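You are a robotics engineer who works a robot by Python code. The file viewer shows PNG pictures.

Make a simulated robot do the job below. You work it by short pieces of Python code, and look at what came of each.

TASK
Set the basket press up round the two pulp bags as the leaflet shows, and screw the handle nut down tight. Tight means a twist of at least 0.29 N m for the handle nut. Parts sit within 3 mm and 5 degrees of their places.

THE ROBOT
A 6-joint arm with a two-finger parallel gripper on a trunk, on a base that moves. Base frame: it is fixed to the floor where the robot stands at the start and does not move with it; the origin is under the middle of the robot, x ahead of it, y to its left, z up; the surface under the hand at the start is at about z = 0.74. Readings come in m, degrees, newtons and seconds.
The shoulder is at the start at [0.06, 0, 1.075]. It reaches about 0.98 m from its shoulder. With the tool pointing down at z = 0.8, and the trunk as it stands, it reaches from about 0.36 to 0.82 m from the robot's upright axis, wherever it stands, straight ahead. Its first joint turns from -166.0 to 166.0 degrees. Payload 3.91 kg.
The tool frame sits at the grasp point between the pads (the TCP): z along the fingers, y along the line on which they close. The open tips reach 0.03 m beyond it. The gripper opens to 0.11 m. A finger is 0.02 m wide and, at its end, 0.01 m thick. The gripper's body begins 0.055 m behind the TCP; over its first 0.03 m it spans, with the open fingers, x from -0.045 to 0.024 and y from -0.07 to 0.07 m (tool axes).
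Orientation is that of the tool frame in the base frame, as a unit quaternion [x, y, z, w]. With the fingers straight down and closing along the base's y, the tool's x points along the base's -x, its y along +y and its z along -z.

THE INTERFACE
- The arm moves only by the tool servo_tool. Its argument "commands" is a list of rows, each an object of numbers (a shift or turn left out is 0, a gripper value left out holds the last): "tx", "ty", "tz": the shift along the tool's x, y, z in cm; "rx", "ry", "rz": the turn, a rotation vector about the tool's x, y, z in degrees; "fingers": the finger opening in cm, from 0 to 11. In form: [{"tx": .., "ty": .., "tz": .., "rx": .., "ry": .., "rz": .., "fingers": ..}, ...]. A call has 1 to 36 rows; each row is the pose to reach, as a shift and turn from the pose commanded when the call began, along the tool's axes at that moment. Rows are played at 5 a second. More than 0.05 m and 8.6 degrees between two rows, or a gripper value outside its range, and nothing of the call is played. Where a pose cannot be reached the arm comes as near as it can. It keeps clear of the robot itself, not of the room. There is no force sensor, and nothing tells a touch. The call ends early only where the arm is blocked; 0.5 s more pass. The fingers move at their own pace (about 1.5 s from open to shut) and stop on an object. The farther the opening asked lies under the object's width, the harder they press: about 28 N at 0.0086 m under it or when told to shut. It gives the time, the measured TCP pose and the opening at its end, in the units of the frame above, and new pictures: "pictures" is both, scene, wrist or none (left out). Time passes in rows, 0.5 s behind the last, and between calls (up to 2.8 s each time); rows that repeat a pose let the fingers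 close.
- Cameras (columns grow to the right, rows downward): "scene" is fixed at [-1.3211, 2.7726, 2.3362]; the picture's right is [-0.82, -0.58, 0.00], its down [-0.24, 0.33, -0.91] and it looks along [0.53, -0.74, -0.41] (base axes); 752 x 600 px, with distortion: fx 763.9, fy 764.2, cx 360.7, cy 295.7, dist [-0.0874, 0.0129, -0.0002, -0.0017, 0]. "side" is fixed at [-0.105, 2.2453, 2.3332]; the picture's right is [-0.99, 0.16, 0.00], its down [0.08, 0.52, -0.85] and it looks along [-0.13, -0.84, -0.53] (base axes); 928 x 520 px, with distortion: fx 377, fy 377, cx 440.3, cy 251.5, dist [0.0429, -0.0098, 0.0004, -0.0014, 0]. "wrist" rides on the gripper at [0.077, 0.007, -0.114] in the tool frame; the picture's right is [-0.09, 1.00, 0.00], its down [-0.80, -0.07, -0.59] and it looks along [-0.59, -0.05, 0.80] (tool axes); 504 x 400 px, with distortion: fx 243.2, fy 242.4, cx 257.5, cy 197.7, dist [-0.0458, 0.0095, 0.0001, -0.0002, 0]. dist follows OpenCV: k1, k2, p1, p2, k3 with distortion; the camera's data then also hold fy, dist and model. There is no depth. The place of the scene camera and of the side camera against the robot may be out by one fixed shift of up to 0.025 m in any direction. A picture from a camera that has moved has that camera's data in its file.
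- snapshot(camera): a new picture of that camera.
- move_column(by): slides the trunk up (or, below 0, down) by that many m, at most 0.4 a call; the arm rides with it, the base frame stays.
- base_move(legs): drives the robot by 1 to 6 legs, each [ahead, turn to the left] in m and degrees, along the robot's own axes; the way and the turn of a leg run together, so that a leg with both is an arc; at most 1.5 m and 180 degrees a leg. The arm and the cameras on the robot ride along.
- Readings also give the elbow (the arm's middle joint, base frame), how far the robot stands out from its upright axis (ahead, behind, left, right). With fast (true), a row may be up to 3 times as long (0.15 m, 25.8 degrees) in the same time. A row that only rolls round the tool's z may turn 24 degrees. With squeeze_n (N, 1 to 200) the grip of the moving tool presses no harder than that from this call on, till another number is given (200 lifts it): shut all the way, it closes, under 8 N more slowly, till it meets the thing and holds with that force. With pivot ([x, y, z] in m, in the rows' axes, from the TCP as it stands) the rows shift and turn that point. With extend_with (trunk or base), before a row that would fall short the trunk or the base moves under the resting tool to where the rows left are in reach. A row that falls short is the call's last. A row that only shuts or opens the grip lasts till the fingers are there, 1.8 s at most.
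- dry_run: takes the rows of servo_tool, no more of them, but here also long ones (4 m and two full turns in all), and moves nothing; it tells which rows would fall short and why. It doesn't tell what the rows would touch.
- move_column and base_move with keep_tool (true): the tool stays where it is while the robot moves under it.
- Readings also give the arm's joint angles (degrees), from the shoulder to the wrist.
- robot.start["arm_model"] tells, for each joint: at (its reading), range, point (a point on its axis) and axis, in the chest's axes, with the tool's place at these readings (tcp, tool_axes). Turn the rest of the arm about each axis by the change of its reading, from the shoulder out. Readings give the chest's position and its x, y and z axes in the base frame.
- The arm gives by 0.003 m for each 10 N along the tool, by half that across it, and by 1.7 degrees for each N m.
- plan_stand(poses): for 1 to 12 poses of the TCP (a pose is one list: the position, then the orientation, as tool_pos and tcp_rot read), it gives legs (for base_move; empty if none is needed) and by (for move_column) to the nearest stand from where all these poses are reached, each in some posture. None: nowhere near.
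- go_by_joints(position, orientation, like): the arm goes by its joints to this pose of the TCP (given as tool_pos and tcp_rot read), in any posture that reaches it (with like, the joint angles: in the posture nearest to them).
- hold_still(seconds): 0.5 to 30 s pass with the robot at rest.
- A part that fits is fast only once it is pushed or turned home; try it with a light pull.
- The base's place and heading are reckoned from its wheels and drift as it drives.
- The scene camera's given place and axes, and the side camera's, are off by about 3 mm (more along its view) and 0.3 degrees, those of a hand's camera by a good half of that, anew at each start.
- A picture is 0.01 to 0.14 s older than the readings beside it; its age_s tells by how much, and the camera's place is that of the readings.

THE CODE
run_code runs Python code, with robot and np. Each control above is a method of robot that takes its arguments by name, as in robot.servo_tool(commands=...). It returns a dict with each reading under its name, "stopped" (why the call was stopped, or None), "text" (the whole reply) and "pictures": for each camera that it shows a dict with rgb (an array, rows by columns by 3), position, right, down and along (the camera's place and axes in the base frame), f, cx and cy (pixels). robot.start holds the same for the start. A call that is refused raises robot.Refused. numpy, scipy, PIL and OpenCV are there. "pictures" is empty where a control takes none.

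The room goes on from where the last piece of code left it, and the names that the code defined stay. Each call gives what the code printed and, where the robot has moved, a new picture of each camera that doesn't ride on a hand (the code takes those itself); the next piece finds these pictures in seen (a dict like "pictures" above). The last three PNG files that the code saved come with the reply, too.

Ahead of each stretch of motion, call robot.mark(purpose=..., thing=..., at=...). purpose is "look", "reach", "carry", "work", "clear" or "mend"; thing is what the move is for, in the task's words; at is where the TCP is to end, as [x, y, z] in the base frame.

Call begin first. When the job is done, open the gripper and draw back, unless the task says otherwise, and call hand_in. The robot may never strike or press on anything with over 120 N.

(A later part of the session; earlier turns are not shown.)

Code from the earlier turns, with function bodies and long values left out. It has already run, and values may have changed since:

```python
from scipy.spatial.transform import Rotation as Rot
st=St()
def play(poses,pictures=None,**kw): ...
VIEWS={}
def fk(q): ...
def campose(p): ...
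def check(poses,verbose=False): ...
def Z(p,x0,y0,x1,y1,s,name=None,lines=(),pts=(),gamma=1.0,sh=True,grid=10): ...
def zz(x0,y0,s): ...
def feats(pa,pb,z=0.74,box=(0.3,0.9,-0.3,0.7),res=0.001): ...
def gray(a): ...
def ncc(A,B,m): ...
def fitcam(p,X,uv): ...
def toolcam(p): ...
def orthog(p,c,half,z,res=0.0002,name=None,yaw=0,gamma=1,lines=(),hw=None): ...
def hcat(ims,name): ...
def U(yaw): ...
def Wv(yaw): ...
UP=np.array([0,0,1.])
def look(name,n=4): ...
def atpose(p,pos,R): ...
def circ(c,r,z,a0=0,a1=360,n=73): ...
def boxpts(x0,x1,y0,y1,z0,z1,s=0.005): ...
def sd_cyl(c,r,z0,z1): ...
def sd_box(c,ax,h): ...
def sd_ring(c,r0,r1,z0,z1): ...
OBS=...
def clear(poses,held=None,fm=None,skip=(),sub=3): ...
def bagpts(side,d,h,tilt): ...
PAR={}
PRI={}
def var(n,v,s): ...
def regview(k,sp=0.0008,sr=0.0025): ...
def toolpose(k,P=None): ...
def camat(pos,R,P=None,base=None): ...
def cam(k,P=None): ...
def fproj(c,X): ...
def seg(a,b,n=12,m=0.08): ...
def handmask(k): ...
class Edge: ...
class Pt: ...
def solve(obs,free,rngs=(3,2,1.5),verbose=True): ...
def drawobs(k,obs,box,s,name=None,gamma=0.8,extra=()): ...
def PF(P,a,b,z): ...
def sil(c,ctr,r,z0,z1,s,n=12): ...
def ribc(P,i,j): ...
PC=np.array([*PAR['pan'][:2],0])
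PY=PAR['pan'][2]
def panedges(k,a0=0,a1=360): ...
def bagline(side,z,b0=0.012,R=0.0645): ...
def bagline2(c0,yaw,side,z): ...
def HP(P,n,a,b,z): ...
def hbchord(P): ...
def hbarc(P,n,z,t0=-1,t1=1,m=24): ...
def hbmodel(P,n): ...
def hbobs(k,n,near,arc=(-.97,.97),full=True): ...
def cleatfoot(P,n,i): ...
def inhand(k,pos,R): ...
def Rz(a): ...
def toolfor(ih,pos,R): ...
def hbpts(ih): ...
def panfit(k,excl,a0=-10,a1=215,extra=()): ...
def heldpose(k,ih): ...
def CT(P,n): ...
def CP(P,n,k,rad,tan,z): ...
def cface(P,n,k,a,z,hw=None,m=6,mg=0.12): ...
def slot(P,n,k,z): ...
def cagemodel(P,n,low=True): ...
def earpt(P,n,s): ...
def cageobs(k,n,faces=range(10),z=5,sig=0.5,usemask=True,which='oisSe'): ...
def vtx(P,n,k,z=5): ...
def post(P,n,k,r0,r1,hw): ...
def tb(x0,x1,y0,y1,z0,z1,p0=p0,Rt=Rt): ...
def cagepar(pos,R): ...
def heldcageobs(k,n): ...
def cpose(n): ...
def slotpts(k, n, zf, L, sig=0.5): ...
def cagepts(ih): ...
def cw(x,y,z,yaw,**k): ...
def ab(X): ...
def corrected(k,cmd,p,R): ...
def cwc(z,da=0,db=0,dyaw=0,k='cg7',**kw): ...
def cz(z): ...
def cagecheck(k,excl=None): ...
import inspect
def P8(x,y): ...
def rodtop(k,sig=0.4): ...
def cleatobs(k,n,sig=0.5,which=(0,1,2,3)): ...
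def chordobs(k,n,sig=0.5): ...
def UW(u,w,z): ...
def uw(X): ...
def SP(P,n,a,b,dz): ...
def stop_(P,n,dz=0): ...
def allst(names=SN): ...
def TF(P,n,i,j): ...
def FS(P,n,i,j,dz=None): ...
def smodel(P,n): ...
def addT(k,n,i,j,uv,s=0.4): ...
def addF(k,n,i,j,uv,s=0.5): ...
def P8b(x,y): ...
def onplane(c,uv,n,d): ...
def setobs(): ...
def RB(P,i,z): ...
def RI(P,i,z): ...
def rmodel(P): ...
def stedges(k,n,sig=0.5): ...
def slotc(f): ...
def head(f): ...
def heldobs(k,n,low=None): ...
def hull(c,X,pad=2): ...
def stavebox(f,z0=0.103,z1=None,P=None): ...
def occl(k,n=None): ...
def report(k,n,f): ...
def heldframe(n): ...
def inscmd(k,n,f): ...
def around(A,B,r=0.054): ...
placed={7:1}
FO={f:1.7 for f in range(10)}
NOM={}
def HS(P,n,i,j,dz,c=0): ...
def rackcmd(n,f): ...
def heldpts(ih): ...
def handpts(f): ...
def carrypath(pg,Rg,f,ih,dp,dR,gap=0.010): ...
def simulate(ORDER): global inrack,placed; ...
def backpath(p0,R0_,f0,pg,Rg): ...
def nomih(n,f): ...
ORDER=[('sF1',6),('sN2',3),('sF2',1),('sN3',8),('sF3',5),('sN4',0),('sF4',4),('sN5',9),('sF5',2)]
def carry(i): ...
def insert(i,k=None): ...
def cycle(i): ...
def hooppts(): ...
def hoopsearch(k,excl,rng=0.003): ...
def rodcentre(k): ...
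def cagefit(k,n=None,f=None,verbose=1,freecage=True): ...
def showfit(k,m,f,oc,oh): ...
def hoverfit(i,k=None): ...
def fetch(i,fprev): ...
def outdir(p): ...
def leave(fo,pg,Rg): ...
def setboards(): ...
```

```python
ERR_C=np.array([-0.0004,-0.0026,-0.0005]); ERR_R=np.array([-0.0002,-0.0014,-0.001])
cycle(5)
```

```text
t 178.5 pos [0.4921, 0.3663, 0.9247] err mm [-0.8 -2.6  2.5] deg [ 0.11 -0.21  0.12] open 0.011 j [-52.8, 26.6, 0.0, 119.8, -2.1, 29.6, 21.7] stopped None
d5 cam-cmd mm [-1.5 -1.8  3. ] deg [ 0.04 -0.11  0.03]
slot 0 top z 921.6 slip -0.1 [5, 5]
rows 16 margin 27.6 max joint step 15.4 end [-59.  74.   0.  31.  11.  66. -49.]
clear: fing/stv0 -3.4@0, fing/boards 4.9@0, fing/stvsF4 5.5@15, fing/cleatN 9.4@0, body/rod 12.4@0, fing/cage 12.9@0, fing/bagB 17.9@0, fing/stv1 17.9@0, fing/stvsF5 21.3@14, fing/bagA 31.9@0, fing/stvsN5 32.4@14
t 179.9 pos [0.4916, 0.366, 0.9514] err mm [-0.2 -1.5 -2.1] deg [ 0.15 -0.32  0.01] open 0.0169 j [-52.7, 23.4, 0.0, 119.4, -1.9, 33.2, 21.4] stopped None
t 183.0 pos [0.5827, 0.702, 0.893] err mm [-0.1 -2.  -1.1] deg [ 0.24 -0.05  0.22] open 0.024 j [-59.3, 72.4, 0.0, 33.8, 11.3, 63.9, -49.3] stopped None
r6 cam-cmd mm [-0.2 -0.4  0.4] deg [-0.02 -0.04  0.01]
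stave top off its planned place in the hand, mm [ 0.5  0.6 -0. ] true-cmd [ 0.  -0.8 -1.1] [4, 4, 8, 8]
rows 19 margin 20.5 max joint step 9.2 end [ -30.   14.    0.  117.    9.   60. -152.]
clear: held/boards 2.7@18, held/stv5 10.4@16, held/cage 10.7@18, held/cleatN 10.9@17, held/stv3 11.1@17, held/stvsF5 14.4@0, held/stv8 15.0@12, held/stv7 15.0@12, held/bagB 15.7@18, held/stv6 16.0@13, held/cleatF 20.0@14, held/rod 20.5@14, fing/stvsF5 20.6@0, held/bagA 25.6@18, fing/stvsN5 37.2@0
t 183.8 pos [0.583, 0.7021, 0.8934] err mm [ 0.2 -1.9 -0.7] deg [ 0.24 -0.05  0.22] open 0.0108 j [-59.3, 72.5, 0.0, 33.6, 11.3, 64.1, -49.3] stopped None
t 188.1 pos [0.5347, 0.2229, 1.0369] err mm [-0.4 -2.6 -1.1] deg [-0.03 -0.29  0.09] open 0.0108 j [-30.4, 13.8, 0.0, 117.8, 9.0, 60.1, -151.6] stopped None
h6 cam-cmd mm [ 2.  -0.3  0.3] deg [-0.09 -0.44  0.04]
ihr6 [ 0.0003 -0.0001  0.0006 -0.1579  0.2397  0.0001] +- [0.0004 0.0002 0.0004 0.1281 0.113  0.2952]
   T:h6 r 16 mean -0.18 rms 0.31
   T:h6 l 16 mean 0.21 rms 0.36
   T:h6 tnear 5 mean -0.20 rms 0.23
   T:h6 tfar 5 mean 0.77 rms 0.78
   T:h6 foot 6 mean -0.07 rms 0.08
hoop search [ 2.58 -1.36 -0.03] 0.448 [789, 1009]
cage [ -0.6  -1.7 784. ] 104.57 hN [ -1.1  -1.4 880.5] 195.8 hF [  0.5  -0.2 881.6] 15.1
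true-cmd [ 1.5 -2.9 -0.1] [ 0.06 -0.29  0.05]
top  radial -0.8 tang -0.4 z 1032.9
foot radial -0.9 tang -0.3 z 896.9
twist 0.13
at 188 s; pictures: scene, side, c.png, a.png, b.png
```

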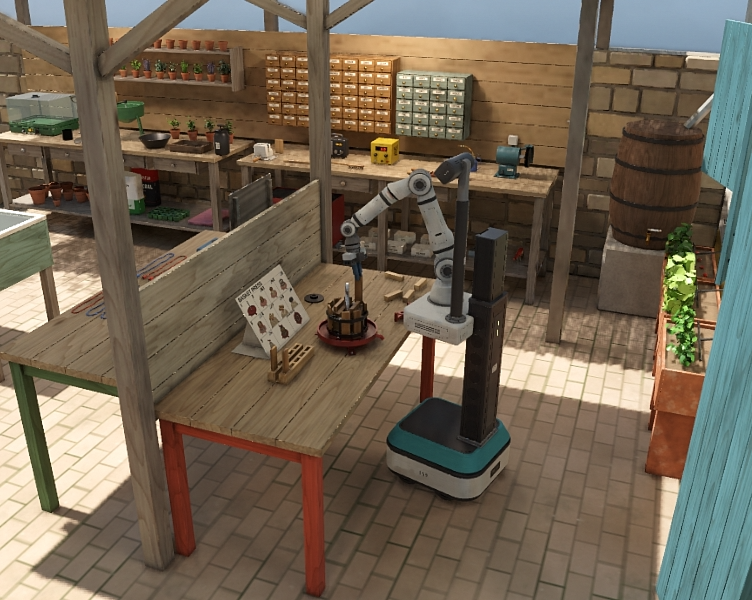

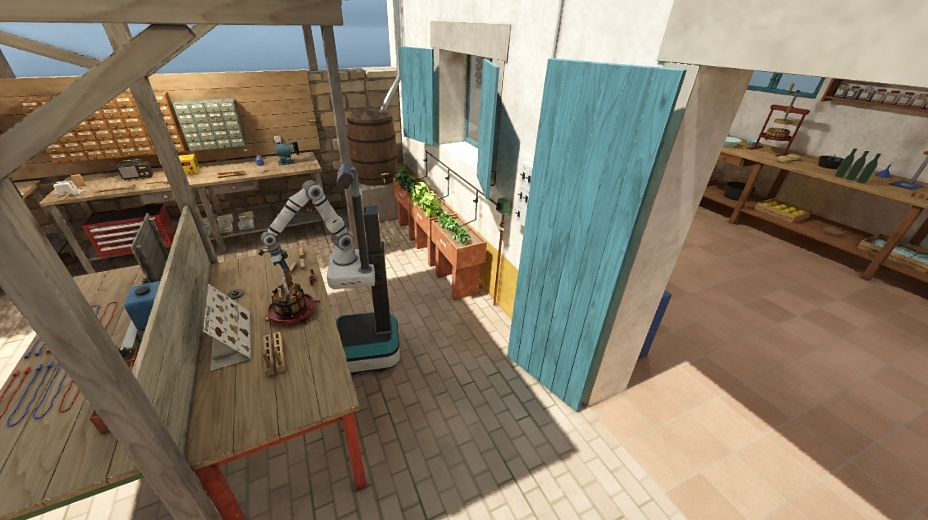

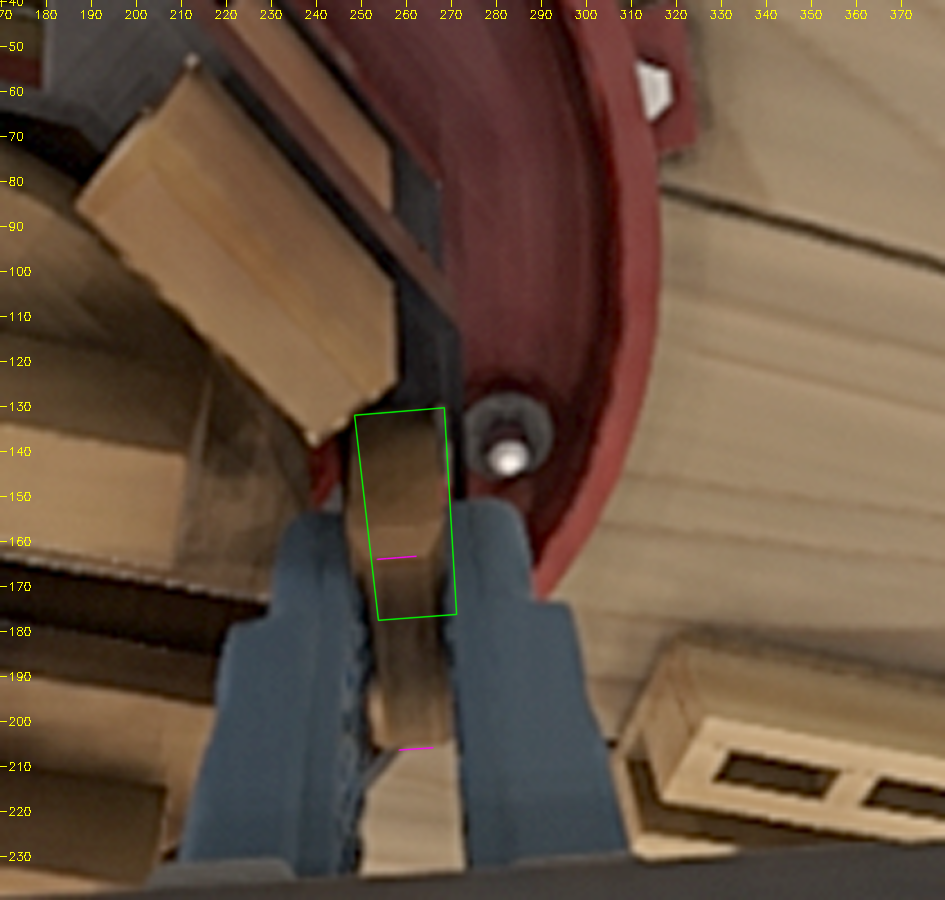

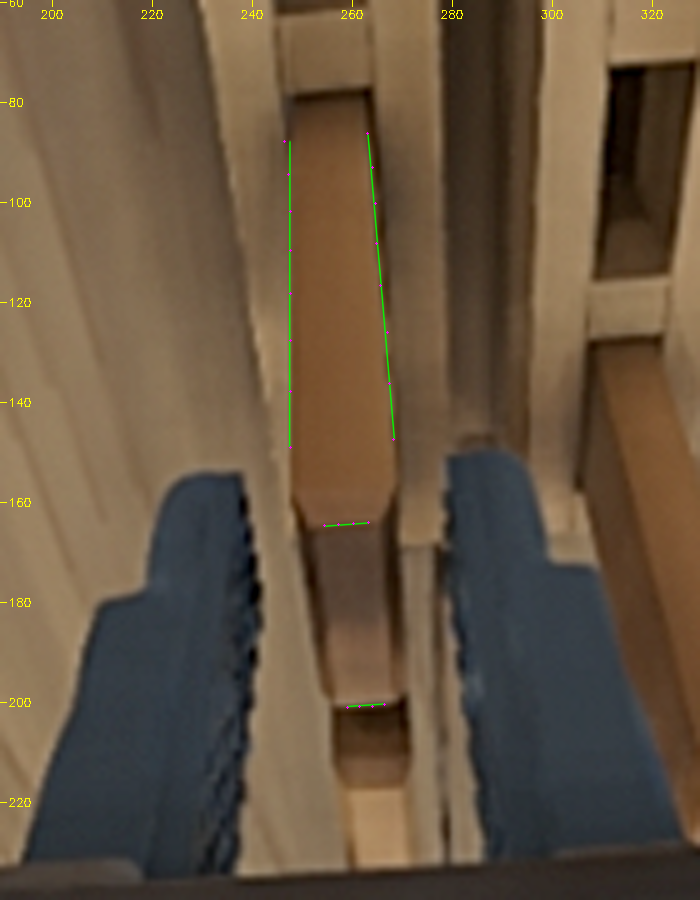

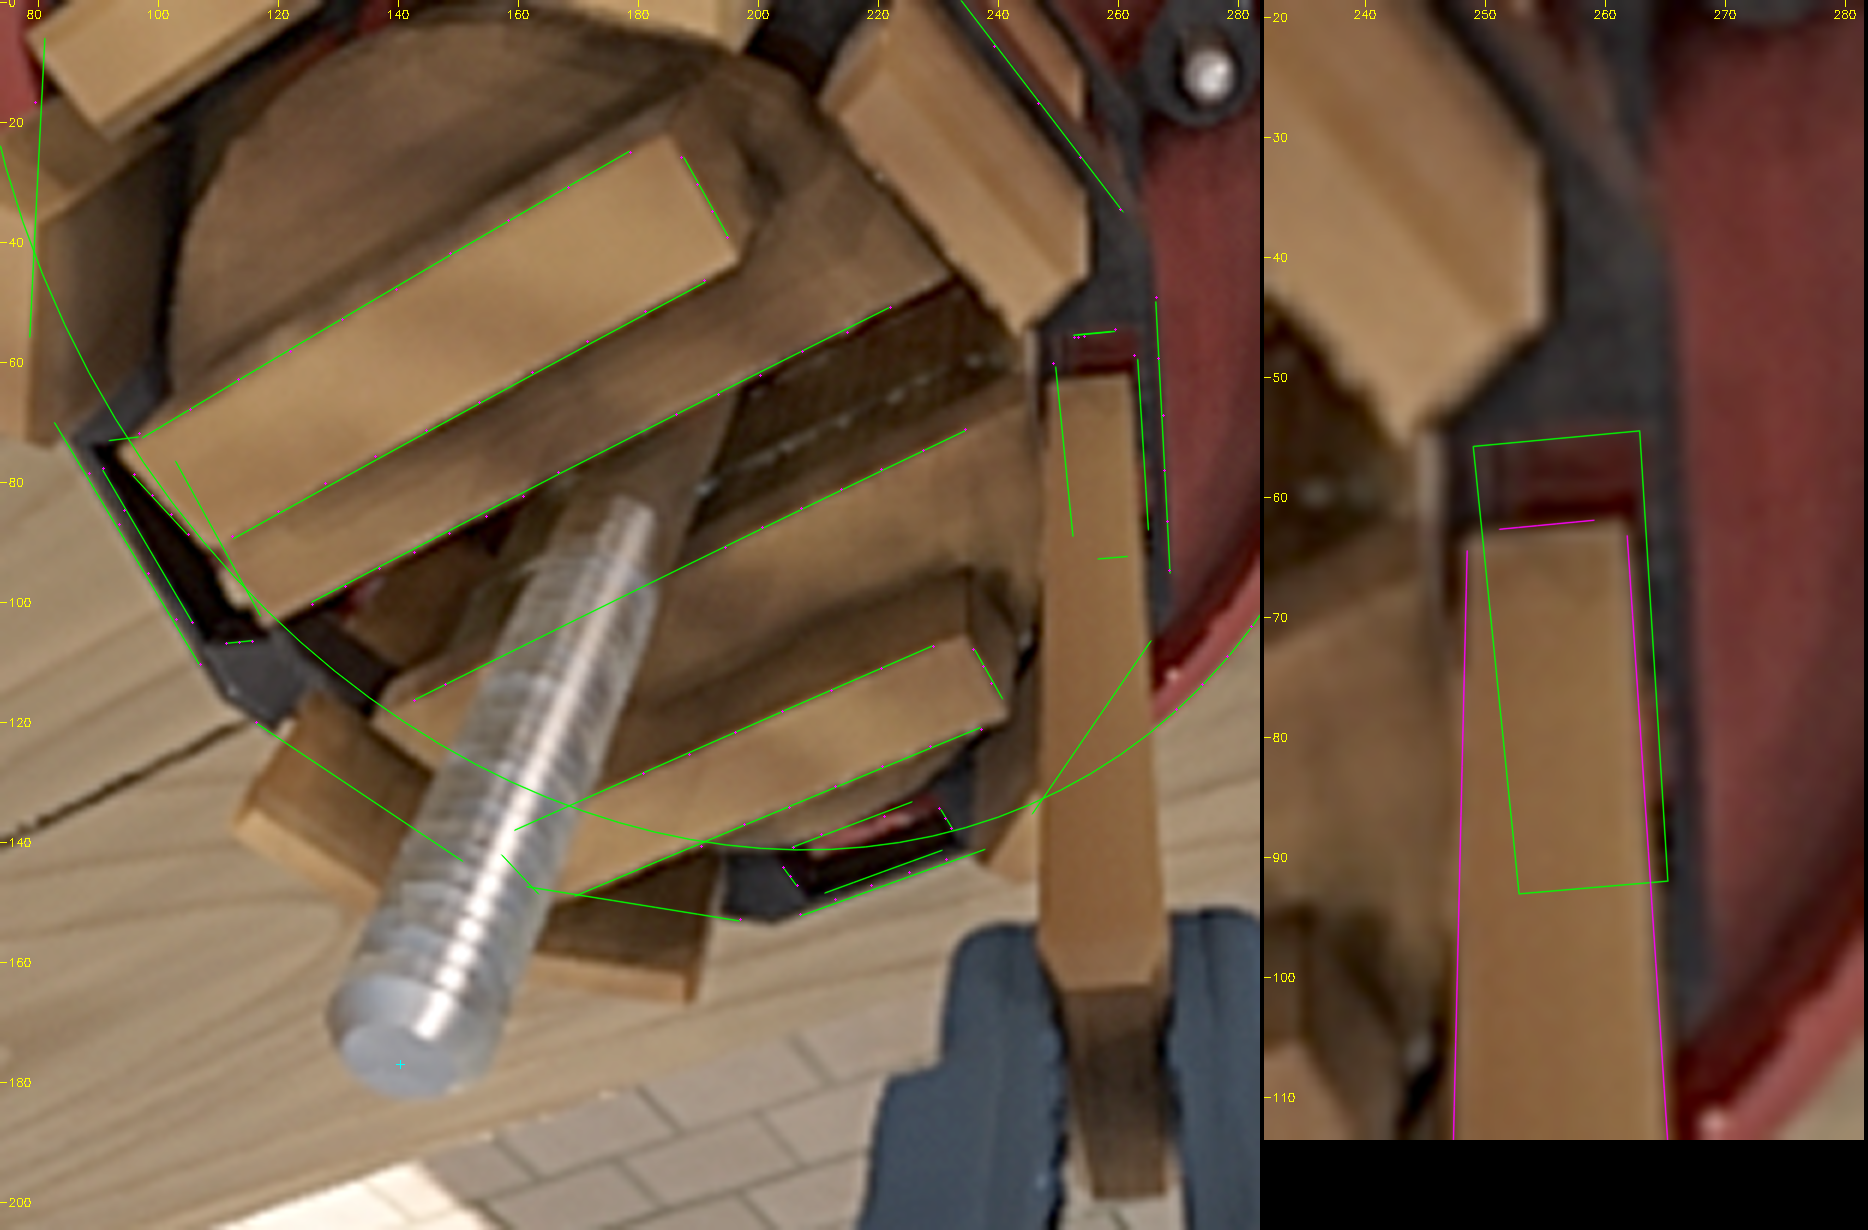

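```python
ERR_C=np.array([0.0004,-0.0026,-0.0005])
cycle(6)
```

```text
t 190.6 pos [0.5355, 0.2237, 0.9275] err mm [ 0.1 -1.   3.9] deg [-0.24 -0.32  0.13] open 0.0108 j [-30.4, 25.6, 0.0, 122.5, 10.9, 43.9, -154.9] stopped None
d6 cam-cmd mm [0.9 0.1 2.6] deg [-0.17 -0.57  0.02]
slot 4 top z 921.9 slip -0.0 [5, 5]
rows 19 margin 17.0 max joint step 15.0 end [-64.  73.   0.  34.  12.  62. -45.]
clear: fing/stv4 -5.5@0, fing/cleatN 3.9@0, fing/stvsN5 5.5@18, fing/boards 5.6@0, body/rod 10.2@0, fing/cage 13.5@0, fing/stv3 13.7@0, fing/rod 15.7@4, fing/stv5 18.4@0, fing/bagB 18.8@0, fing/stvsF5 20.3@18, fing/bagA 33.1@0, fing/stv0 37.9@7, fing/stv1 39.9@6
t 191.8 pos [0.5345, 0.2223, 0.9562] err mm [ 0.6 -1.3 -0.6] deg [ 0.11 -0.22  0.09] open 0.0169 j [-30.3, 21.8, 0.0, 122.1, 10.6, 48.1, -154.2] stopped None
t 195.6 pos [0.5205, 0.7376, 0.8921] err mm [ 0.2 -2.7 -2. ] deg [-0.18 -0.25  0.06] open 0.0239 j [-64.5, 71.6, 0.0, 35.9, 11.7, 60.5, -44.6] stopped None
r7 cam-cmd mm [ 1.3 -1.  -1.5] deg [-0.29 -0.17 -0.02]
stave top off its planned place in the hand, mm [-0.5  0.5  0.1] true-cmd [ 0.5 -1.5 -1. ] [4, 4, 8, 8]
rows 16 margin 28.9 max joint step 9.9 end [ -44.   28.    0.   96.   13.   67. -139.]
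clear: held/boards 7.7@15, held/cage 10.7@15, held/stv0 12.2@15, held/stv8 13.5@15, held/bagA 16.6@15, held/cleatF 18.4@15, fing/stvsF5 27.0@0, held/bagB 30.6@15, held/stvsF5 39.0@0
t 196.4 pos [0.5207, 0.7377, 0.8917] err mm [ 0.4 -2.6 -2.4] deg [-0.18 -0.25  0.06] open 0.0108 j [-64.5, 71.7, 0.0, 35.8, 11.7, 60.5, -44.6] stopped None
t 200.0 pos [0.5463, 0.3807, 1.0368] err mm [-1.1 -1.9 -1.4] deg [-0.12 -0.44  0.1 ] open 0.0108 j [-43.7, 27.3, 0.0, 97.2, 12.7, 66.7, -138.8] stopped None
h7 cam-cmd mm [-0.4  0.2  0. ] deg [-0.12 -0.57 -0.12]
ihr7 [-0.001  -0.0001 -0.0001 -0.2066  0.2283  0.0128] +- [0.0004 0.0002 0.0004 0.1322 0.124  0.2954]
   T:h7 r 16 mean -0.29 rms 0.39
   T:h7 l 15 mean 0.34 rms 0.44
   T:h7 tnear 5 mean -0.13 rms 0.17
   T:h7 tfar 5 mean 0.37 rms 0.37
   T:h7 foot 6 mean -0.09 rms 0.14
hoop search [-0.59  1.   -0.03] 0.285 [338, 420]
cage [  0.9  -1.5 784. ] 104.45 hN [ -1.1  -1.3 880.5] 195.5 hF [ -0.2   0.2 881.4] 15.0
true-cmd [-0.2 -1.6 -0.4] [-0.2  -0.46  0.04]
top  radial -0.2 tang 0.6 z 1033.5
foot radial -0.7 tang 0.2 z 897.5
twist -0.01
at 200 s; pictures: scene, side, c.png, a.png, b.png
```

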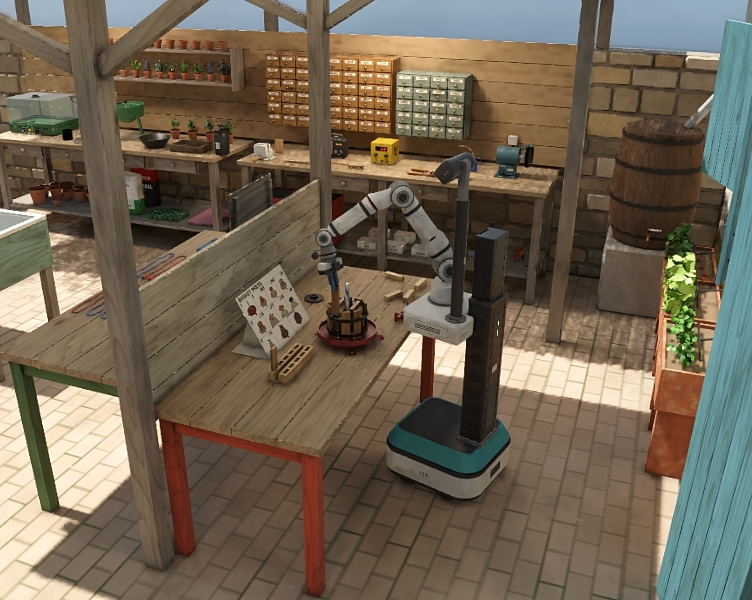

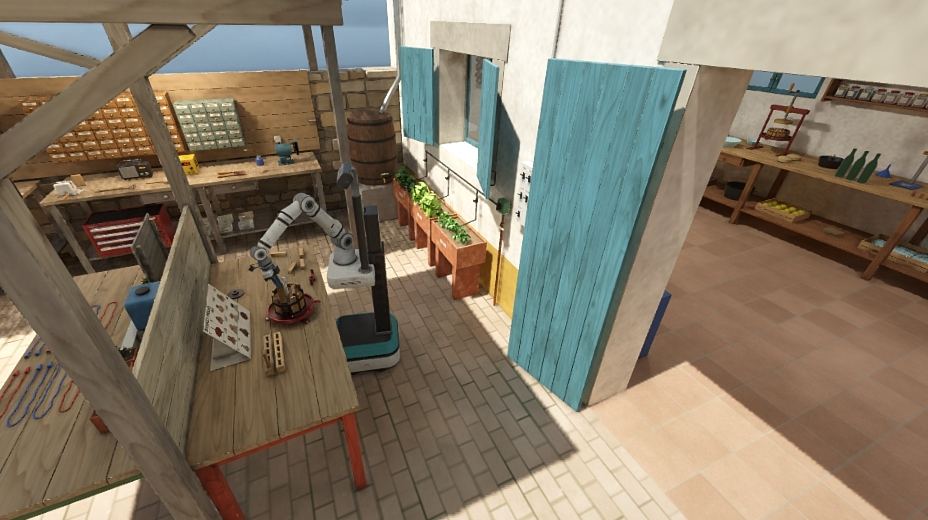

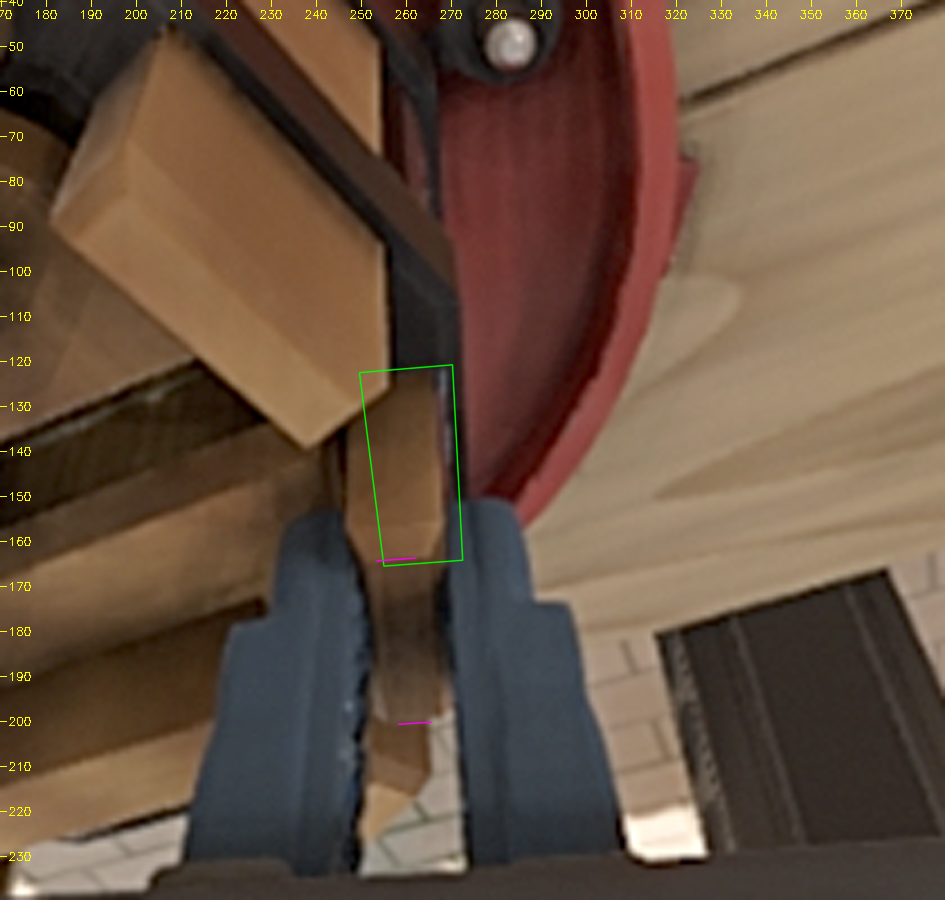

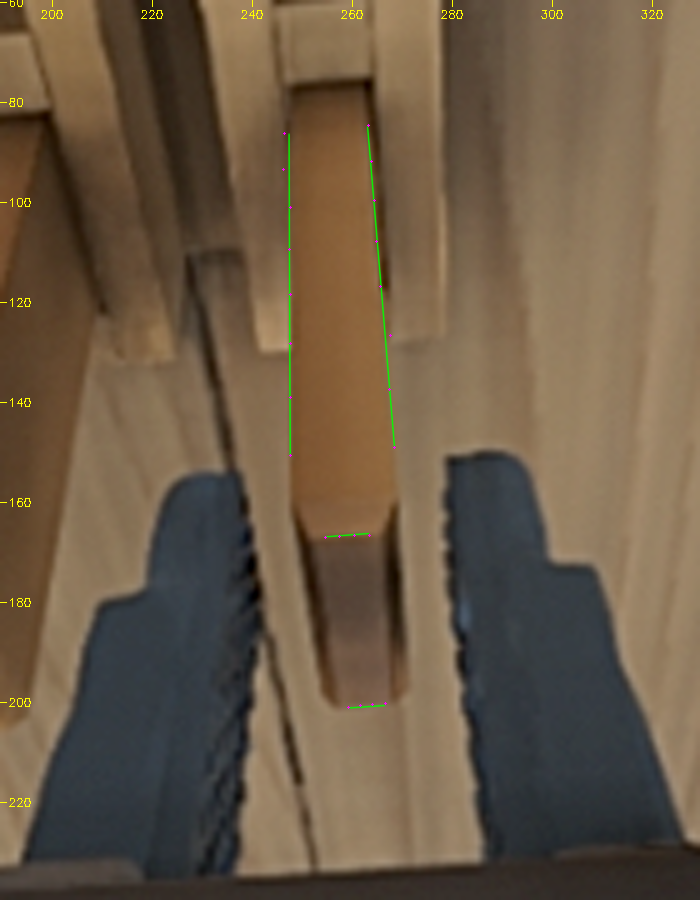

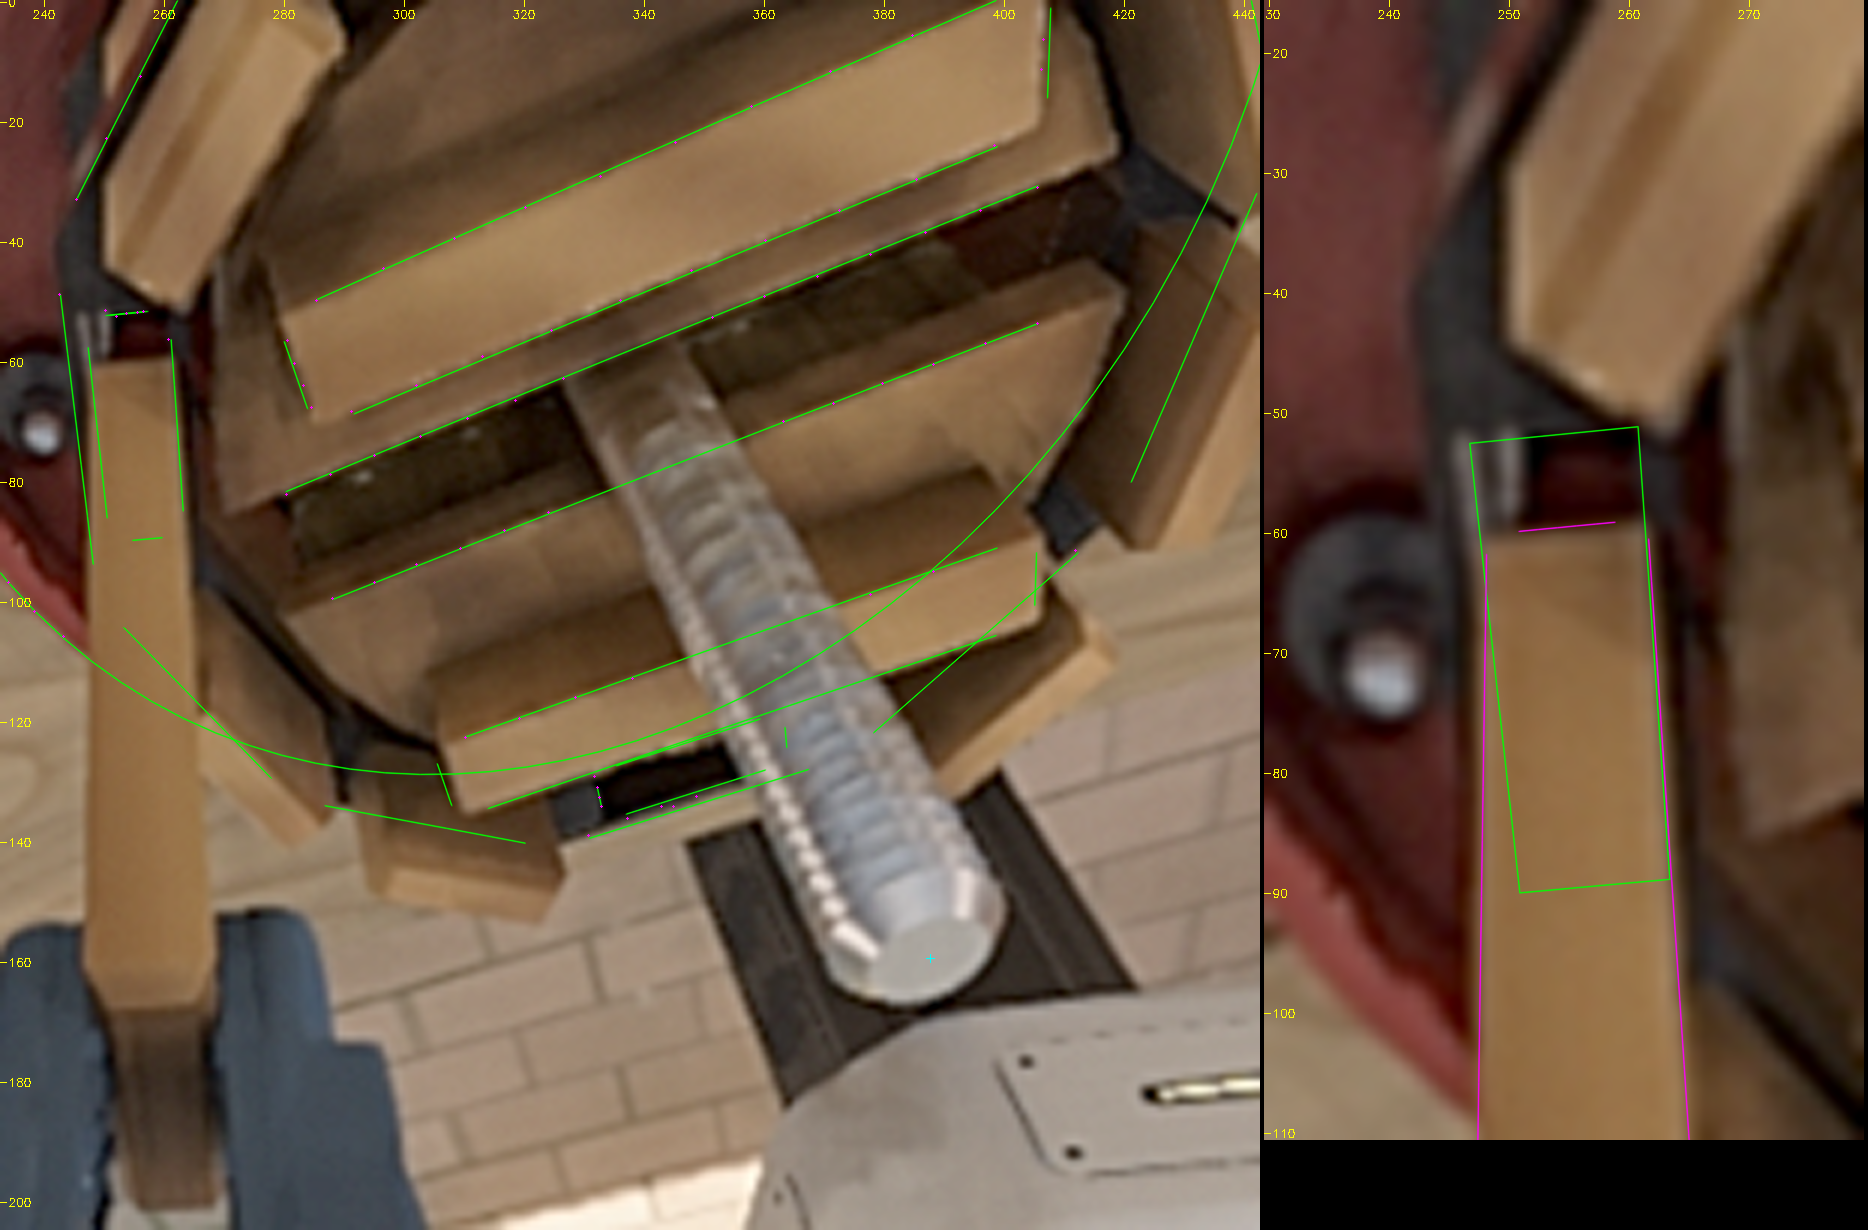

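```python
exec(inspect.getsource(insert).replace("0.7825","0.7832").replace("0.9228","0.9232"))
ERR_C=np.array([-0.0003,-0.0026,-0.0005]); ERR_R=np.array([0.0,-0.0014,-0.001])
cycle(7)
```

```text
t 202.7 pos [0.5466, 0.3806, 0.9251] err mm [-1.4 -2.2  1.2] deg [ 0.21 -0.27 -0.22] open 0.0108 j [-43.5, 36.9, 0.0, 101.4, 15.2, 53.4, -143.2] stopped None
d7 cam-cmd mm [ 0.7 -0.2  1.6] deg [ 0.18 -0.32 -0.03]
slot 9 top z 921.0 slip 0.0 [5, 5]
rows 16 margin 17.3 max joint step 16.1 end [-60.  80.   0.  21.  19.  63. -50.]
clear: fing/stv9 -4.3@0, fing/stvsF5 5.7@15, fing/boards 5.7@0, fing/cleatF 8.6@0, body/rod 13.0@0, fing/cage 13.6@0, fing/stv8 14.7@0, fing/stv0 16.8@0, fing/bagA 18.8@0, fing/bagB 35.3@0
t 204.0 pos [0.5473, 0.3787, 0.9535] err mm [ 0.4 -2.7 -1.7] deg [ 0.21 -0.27 -0.22] open 0.0168 j [-43.4, 34.0, 0.0, 101.0, 14.6, 56.6, -142.2] stopped None
t 207.2 pos [0.5693, 0.7509, 0.8929] err mm [-1.1 -0.5 -1.3] deg [-0.04 -0.22 -0.09] open 0.0238 j [-60.3, 78.9, 0.0, 22.2, 18.7, 62.2, -50.5] stopped None
r8 cam-cmd mm [ 0.6  0.1 -0.4] deg [-0.23 -0.16  0.02]
stave top off its planned place in the hand, mm [1.7 0.1 1.4] true-cmd [-0.2  0.   0.3] [4, 4, 8, 6]
rows 18 margin 12.8 max joint step 16.1 end [-36.   3.   0. 134.  37.  39. -96.]
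clear: held/boards 3.3@17, held/stv1 7.6@16, held/cage 10.6@17, held/stv3 14.1@17, held/stv0 15.0@12, held/bagB 16.6@17, held/cleatN 21.0@13, held/stv9 30.5@12
t 207.9 pos [0.5695, 0.7511, 0.8933] err mm [-0.9 -0.3 -0.9] deg [-0.04 -0.22 -0.09] open 0.0109 j [-60.3, 79.1, 0.0, 21.8, 18.7, 62.4, -50.4] stopped None
t 212.0 pos [0.4617, 0.2789, 1.0378] err mm [-0.9 -2.5 -1.7] deg [ 0.01 -0.12  0.06] open 0.0109 j [-35.9, 3.0, 0.0, 134.5, 37.0, 39.2, -96.9] stopped None
h8 cam-cmd mm [-0.9 -2.4 -1.7] deg [-0.13 -0.08 -0.01]
ihr8 [ 0.0013 -0.0001  0.0016 -0.2794  0.0933  0.0106] +- [0.0005 0.0002 0.0004 0.144  0.1064 0.2952]
   T:h8 r 15 mean -0.29 rms 0.41
   T:h8 l 16 mean 0.23 rms 0.28
   T:h8 tnear 5 mean -0.10 rms 0.13
   T:h8 tfar 5 mean 0.48 rms 0.51
   T:h8 foot 6 mean -0.08 rms 0.14
hoop search [-0.85 -1.93  0.27] 0.426 [288, 287]
cage [ -0.6   0.1 784. ] 104.56 hN [ -1.1  -2.9 880.6] 195.2 hF [ -0.4  -0.6 881.5] 15.0
true-cmd [-0.8 -2.  -1.5] [-0.04 -0.01  0.05]
top  radial -1.3 tang -2.7 z 1031.9
foot radial -1.0 tang -3.7 z 895.9
twist -0.22
at 212 s; pictures: scene, side, c.png, a.png, b.png
```

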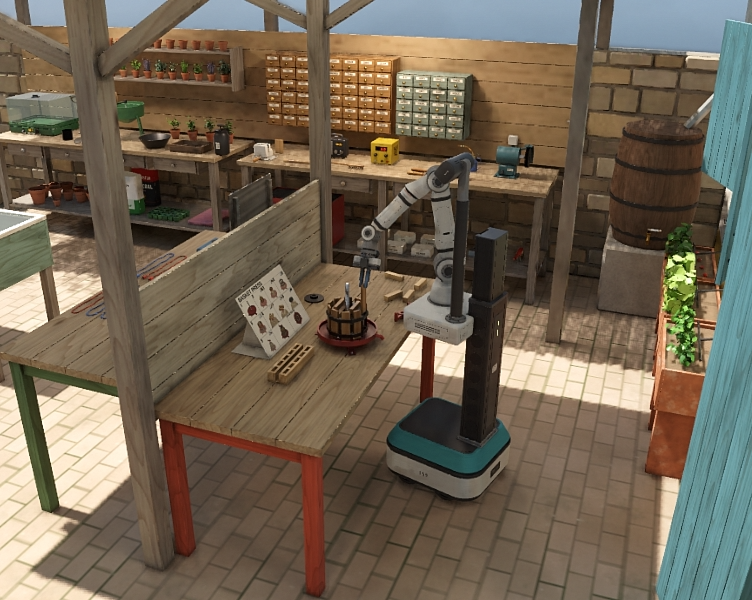

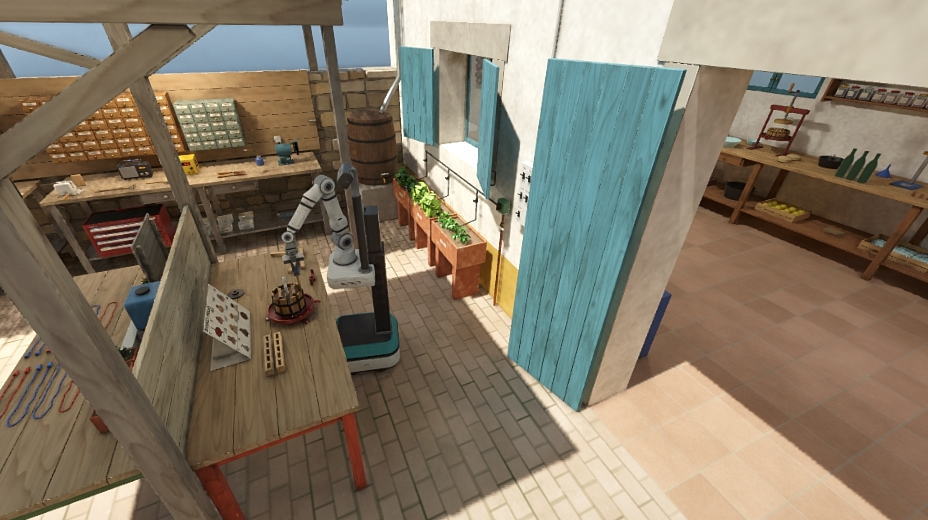

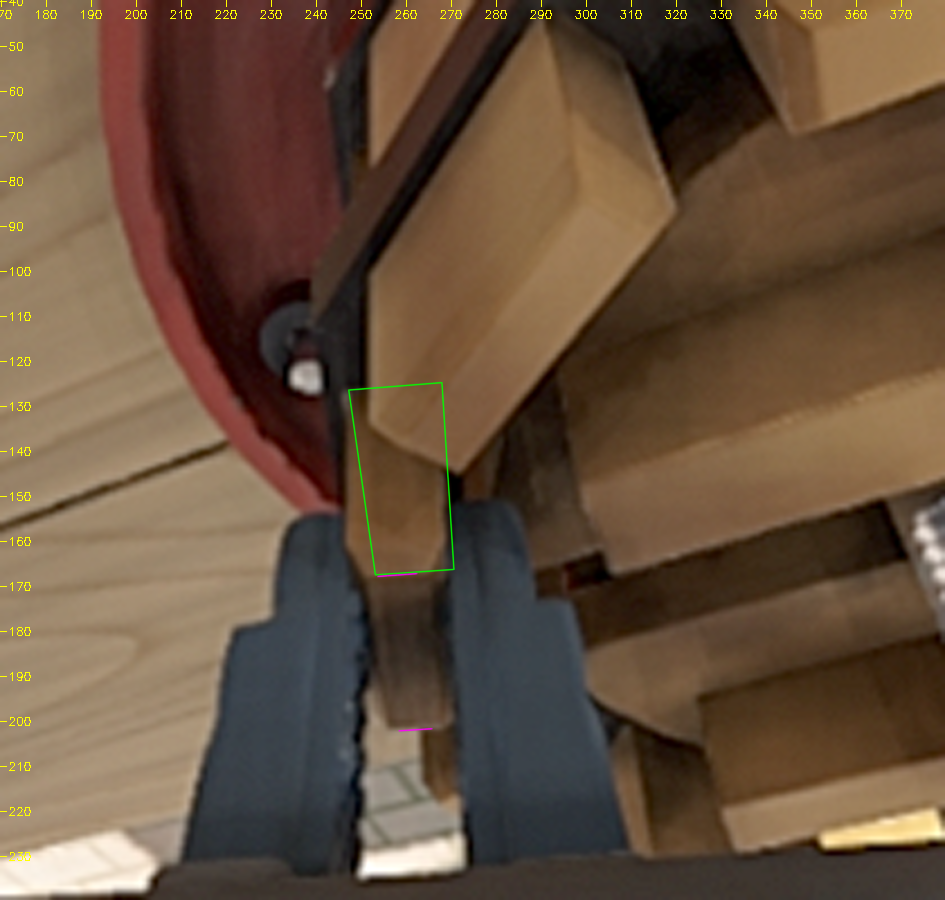

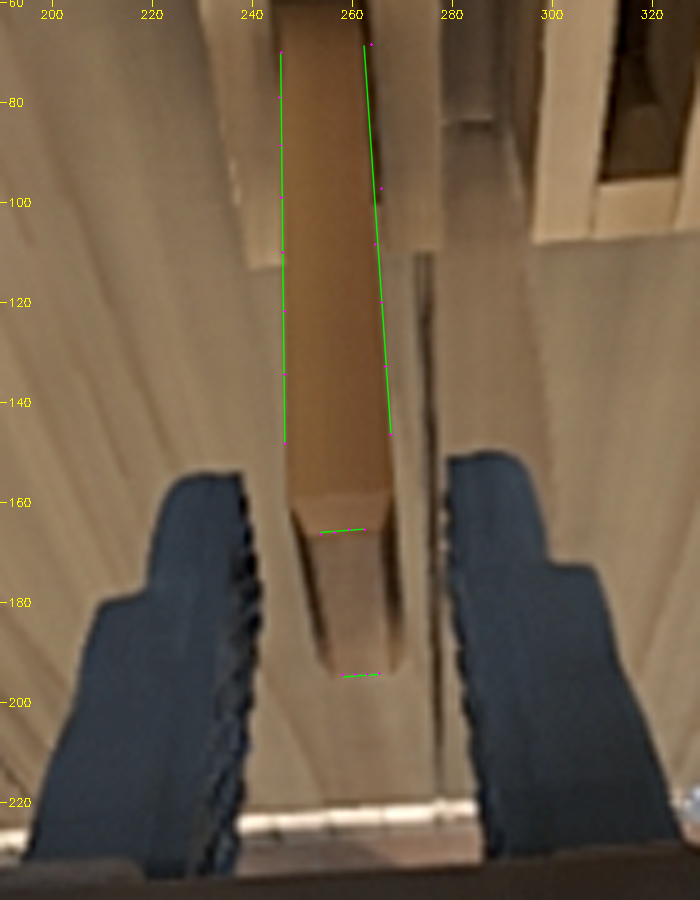

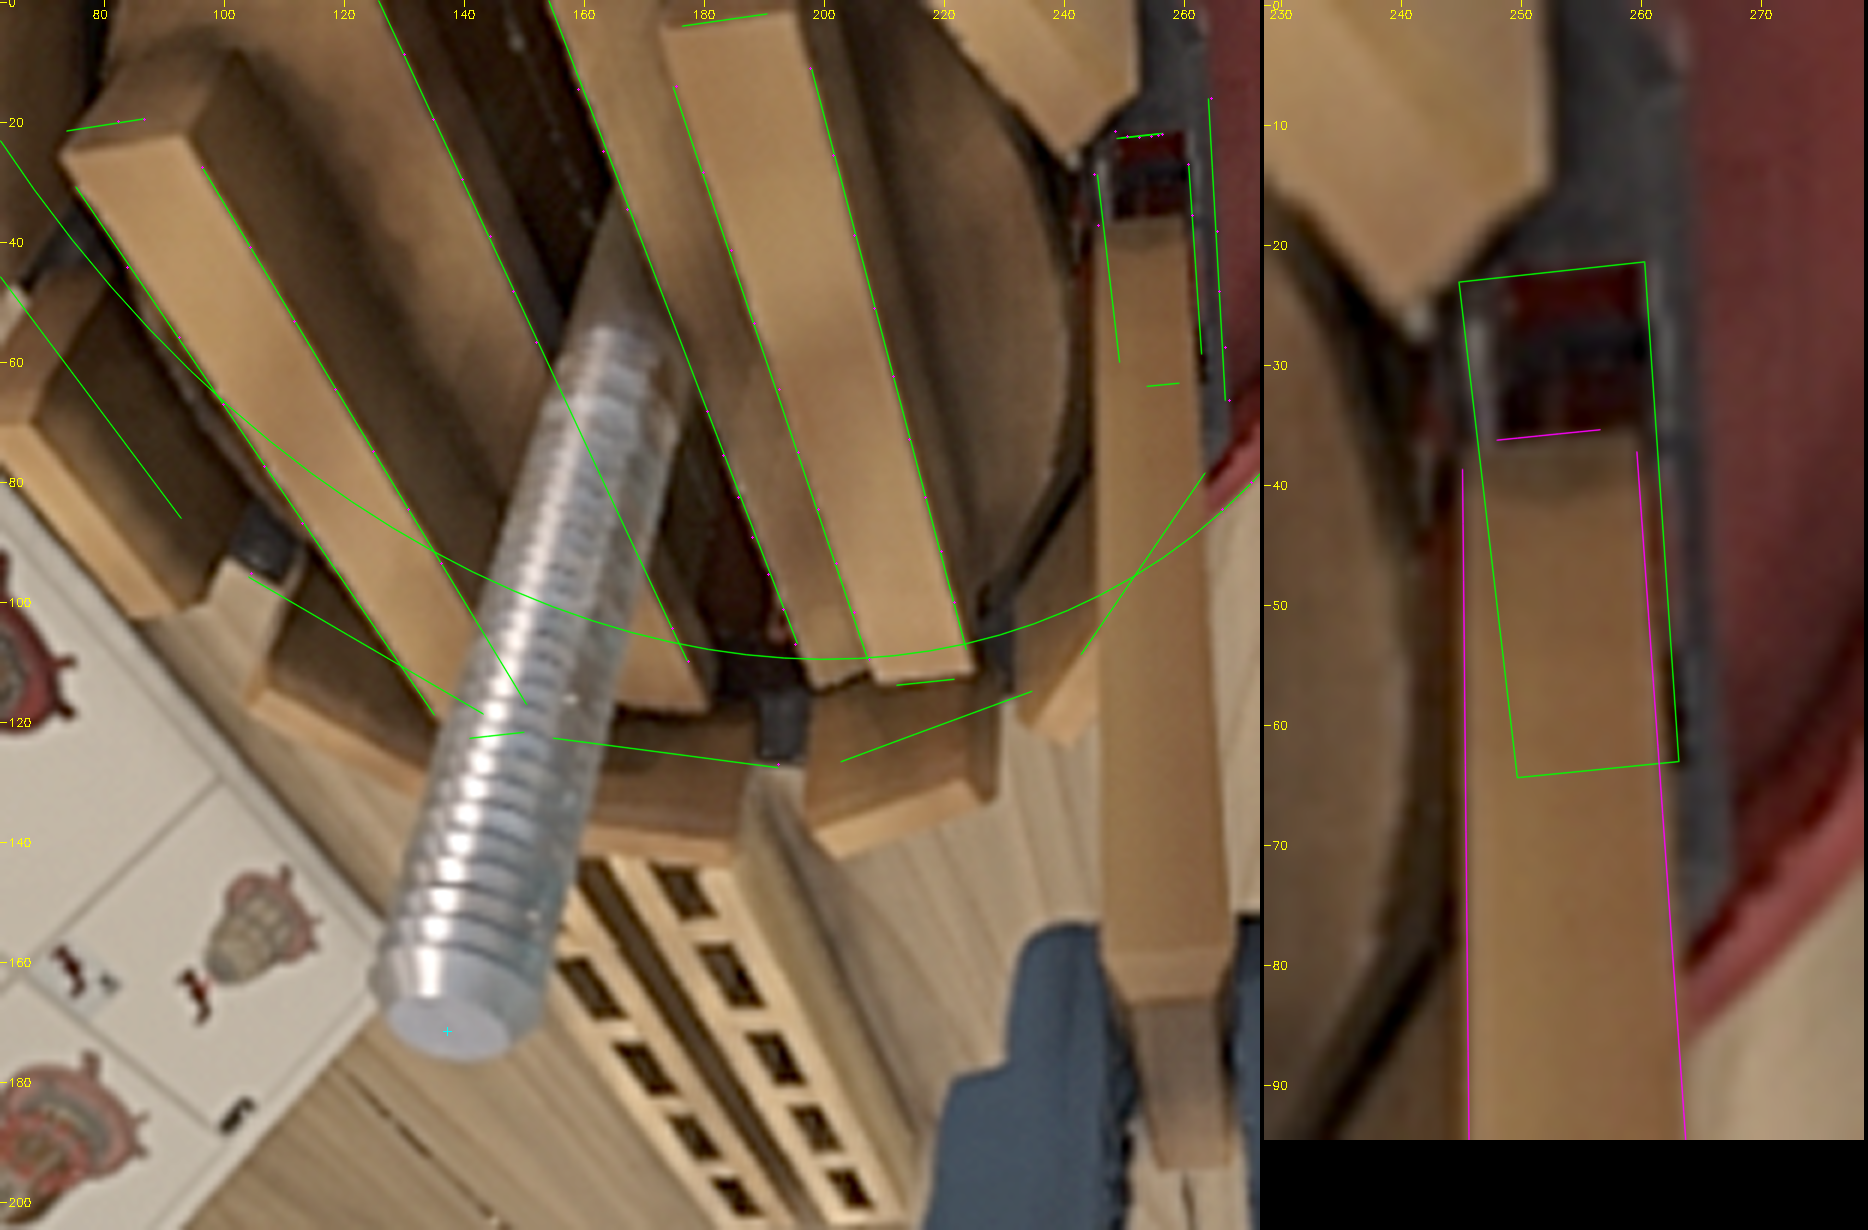

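```python
import time
SAVE={k:v.copy() for k,v in PAR.items()}; SAVEPRI=dict(PRI)
t0=time.time()
seq=[('sv0',None,[]),('s1h','ih1',[]),('s1i','ih1',[]),('h0','ihr0',[7]),('h1','ihr1',[7,6]),('h2','ihr2',[7,6,3]),('h3','ihr3',[7,6,3,1]),('h4','ihr4',[7,6,3,1,8]),('h5','ihr5',[7,6,3,1,8,5]),('h6','ihr6',[7,6,3,1,8,5,0]),('h7','ihr7',[7,6,3,1,8,5,0,4]),('h8','ihr8',[7,6,3,1,8,5,0,4,9])]
_pl=dict(placed)
for nm,b in(('hN0','hN'),('hN1','hN'),('hF0','hF'),('hF1','hF')):
    var(nm,[PC[0],PC[1],195.4 if b=='hN' else 15.1,0.882],[0.003,0.003,2,0.003])
PAR['hN1'][:2]=PC[:2]+(-0.001*U(PY)-0.0015*Wv(PY))[:2]; PAR['hN0'][:2]=PC[:2]+(-0.001*U(PY))[:2]
var('hb',PAR['hb'],[1e-4,0.0005,0.001,0.0005,0.0003,0.0005,0.0001]); var('rod',PAR['rod'],[1e-4,0.002]); var('rim',PAR['rim'],[0.0005,1e-4,0.002,1e-4])
JO=[]
for i,(k,m,pl_) in enumerate(seq):
    placed={f:1 for f in pl_}; E=occl(k,m); up=E['rod']+E['held']+E['staves']
    JO.append(Edge(k,lambda P,c:circ(P['pan'],P['rim'][0],P['rim'][2],0,360,60),name='rim',sig=0.6,excl=up+E['cage'],thr=4))
    rc=rodcentre(k)
    if rc is not None: JO.append(Pt(k,lambda P,c:np.r_[P['pan'][:2],P['rod'][1]],rc,0.5,'rodtop'))
    for b in(('hN0' if i<5 else 'hN1'),('hF0' if i<7 else 'hF1')):
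        for e in cleatobs(k,b,0.6)+chordobs(k,b,0.6): e.excl=up; JO.append(e)
placed=_pl
solve(JO,['v_'+k for k,_,_ in seq]+['hN0','hN1','hF0','hF1','hb','rod','rim'],rngs=(2.5,1.5),verbose=1)
for b in('hN0','hN1','hF0','hF1'): print(b,ab(np.r_[PAR[b][:2],PAR[b][3]]),PAR[b][2].round(2))
for k,_,_ in seq:
    r=np.concatenate([o.res(PAR,cam(k))*o.sig for o in JO if o.k==k]); p=VIEWS[k]
    print(k,len(r),'rms %.2f'%np.sqrt((r*r).mean()),'true-reading',((toolpose(k)[0]-(p['tcp']+campose(p)[0])/2)*1000).round(1))
print(time.time()-t0)
```

```text
v_sv0 [ 0.0004 -0.0014 -0.0005 -0.0021 -0.0004  0.0003] +- [0.0003 0.0003 0.0004 0.0015 0.0012 0.0018]
v_s1h [-0.0001 -0.0018  0.     -0.0008 -0.0005  0.0011] +- [0.0003 0.0003 0.0004 0.0016 0.0015 0.0018]
v_s1i [-0.0004 -0.0018 -0.0008 -0.0015 -0.0006  0.0014] +- [0.0003 0.0003 0.0004 0.0017 0.0015 0.0019]
v_h0 [ 0.0002 -0.0011  0.0001 -0.0025  0.0007  0.0002] +- [0.0002 0.0003 0.0004 0.0017 0.0013 0.0018]
v_h1 [ 0.0007 -0.0016 -0.0002 -0.003  -0.0014  0.0009] +- [0.0002 0.0004 0.0004 0.0017 0.0012 0.0018]
v_h2 [ 0.0003 -0.001   0.0004 -0.0016  0.0006 -0.0013] +- [0.0004 0.0003 0.0004 0.0014 0.0016 0.0019]
v_h3 [ 0.0006 -0.0019 -0.0005 -0.0027 -0.0021  0.0008] +- [0.0004 0.0003 0.0004 0.0013 0.0018 0.0019]
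v_h4 [ 0.0006  0.0002 -0.0011 -0.0038 -0.0004  0.0003] +- [0.0003 0.0004 0.0004 0.0018 0.0016 0.0018]
v_h5 [ 0.0003 -0.0007 -0.0003 -0.0012  0.0006 -0.0014] +- [0.0004 0.0003 0.0004 0.0012 0.0018 0.0019]
v_h6 [-0.0004 -0.001   0.0002  0.0007 -0.0002 -0.001 ] +- [0.0003 0.0003 0.0004 0.0014 0.0018 0.0018]
v_h7 [-0.0003 -0.0014  0.0008 -0.0031  0.0009  0.0005] +- [0.0004 0.0003 0.0004 0.0015 0.0019 0.0019]
v_h8 [-0.0011 -0.0007  0.0009 -0.0015 -0.0034  0.0008] +- [0.0003 0.0004 0.0004 0.0021 0.0015 0.0019]
hN0 [  0.5379   0.2997 195.3317   0.8842] +- [0.0004 0.0002 0.1149 0.0005]
hN1 [  0.5389   0.3    195.6537   0.8835] +- [0.0004 0.0002 0.0976 0.0005]
hF0 [ 0.5374  0.3007 15.243   0.8838] +- [0.0003 0.0002 0.095  0.0005]
hF1 [ 0.5367  0.3013 15.0188  0.8843] +- [0.0004 0.0002 0.1135 0.0005]
hb [0.0685 0.0114 0.0136 0.0385 0.008  0.0469 0.0372] +- [0.0001 0.0003 0.0002 0.0003 0.     0.0001 0.0001]
rod [0.008  1.0196] +- [0.0001 0.0003]
rim [0.1351 0.1271 0.8033 0.7848] +- [0.0003 0.0001 0.0008 0.0001]
hN0 [ -1.8  -0.6 884.2] 195.33
hN1 [ -1.8  -1.6 883.5] 195.65
hF0 [ -0.8  -0.3 883.8] 15.24
hF1 [  0.    0.2 884.3] 15.02
sv0 104 rms 0.23 true-reading [ 0.8 -1.1 -0.5]
s1h 84 rms 0.25 true-reading [-0.4 -1.2  0.1]
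s1i 74 rms 0.30 true-reading [-0.8 -1.4 -0.6]
h0 92 rms 0.35 true-reading [ 0.9 -0.5  0.3]
h1 97 rms 0.24 true-reading [ 1.1 -1.   0.3]
h2 83 rms 0.20 true-reading [0.1 0.3 0.8]
h3 79 rms 0.26 true-reading [ 0.4 -1.5  0.2]
h4 76 rms 0.46 true-reading [ 0.8  0.7 -1.3]
h5 80 rms 0.26 true-reading [ 1.  -0.3 -0.2]
h6 82 rms 0.26 true-reading [-0.6 -0.5  0.4]
h7 71 rms 0.29 true-reading [-0.1 -1.1  1. ]
h8 64 rms 0.48 true-reading [-0.8  0.1  1.5]
175.60870718955994
at 212 s; pictures: none, as the robot has not moved
```

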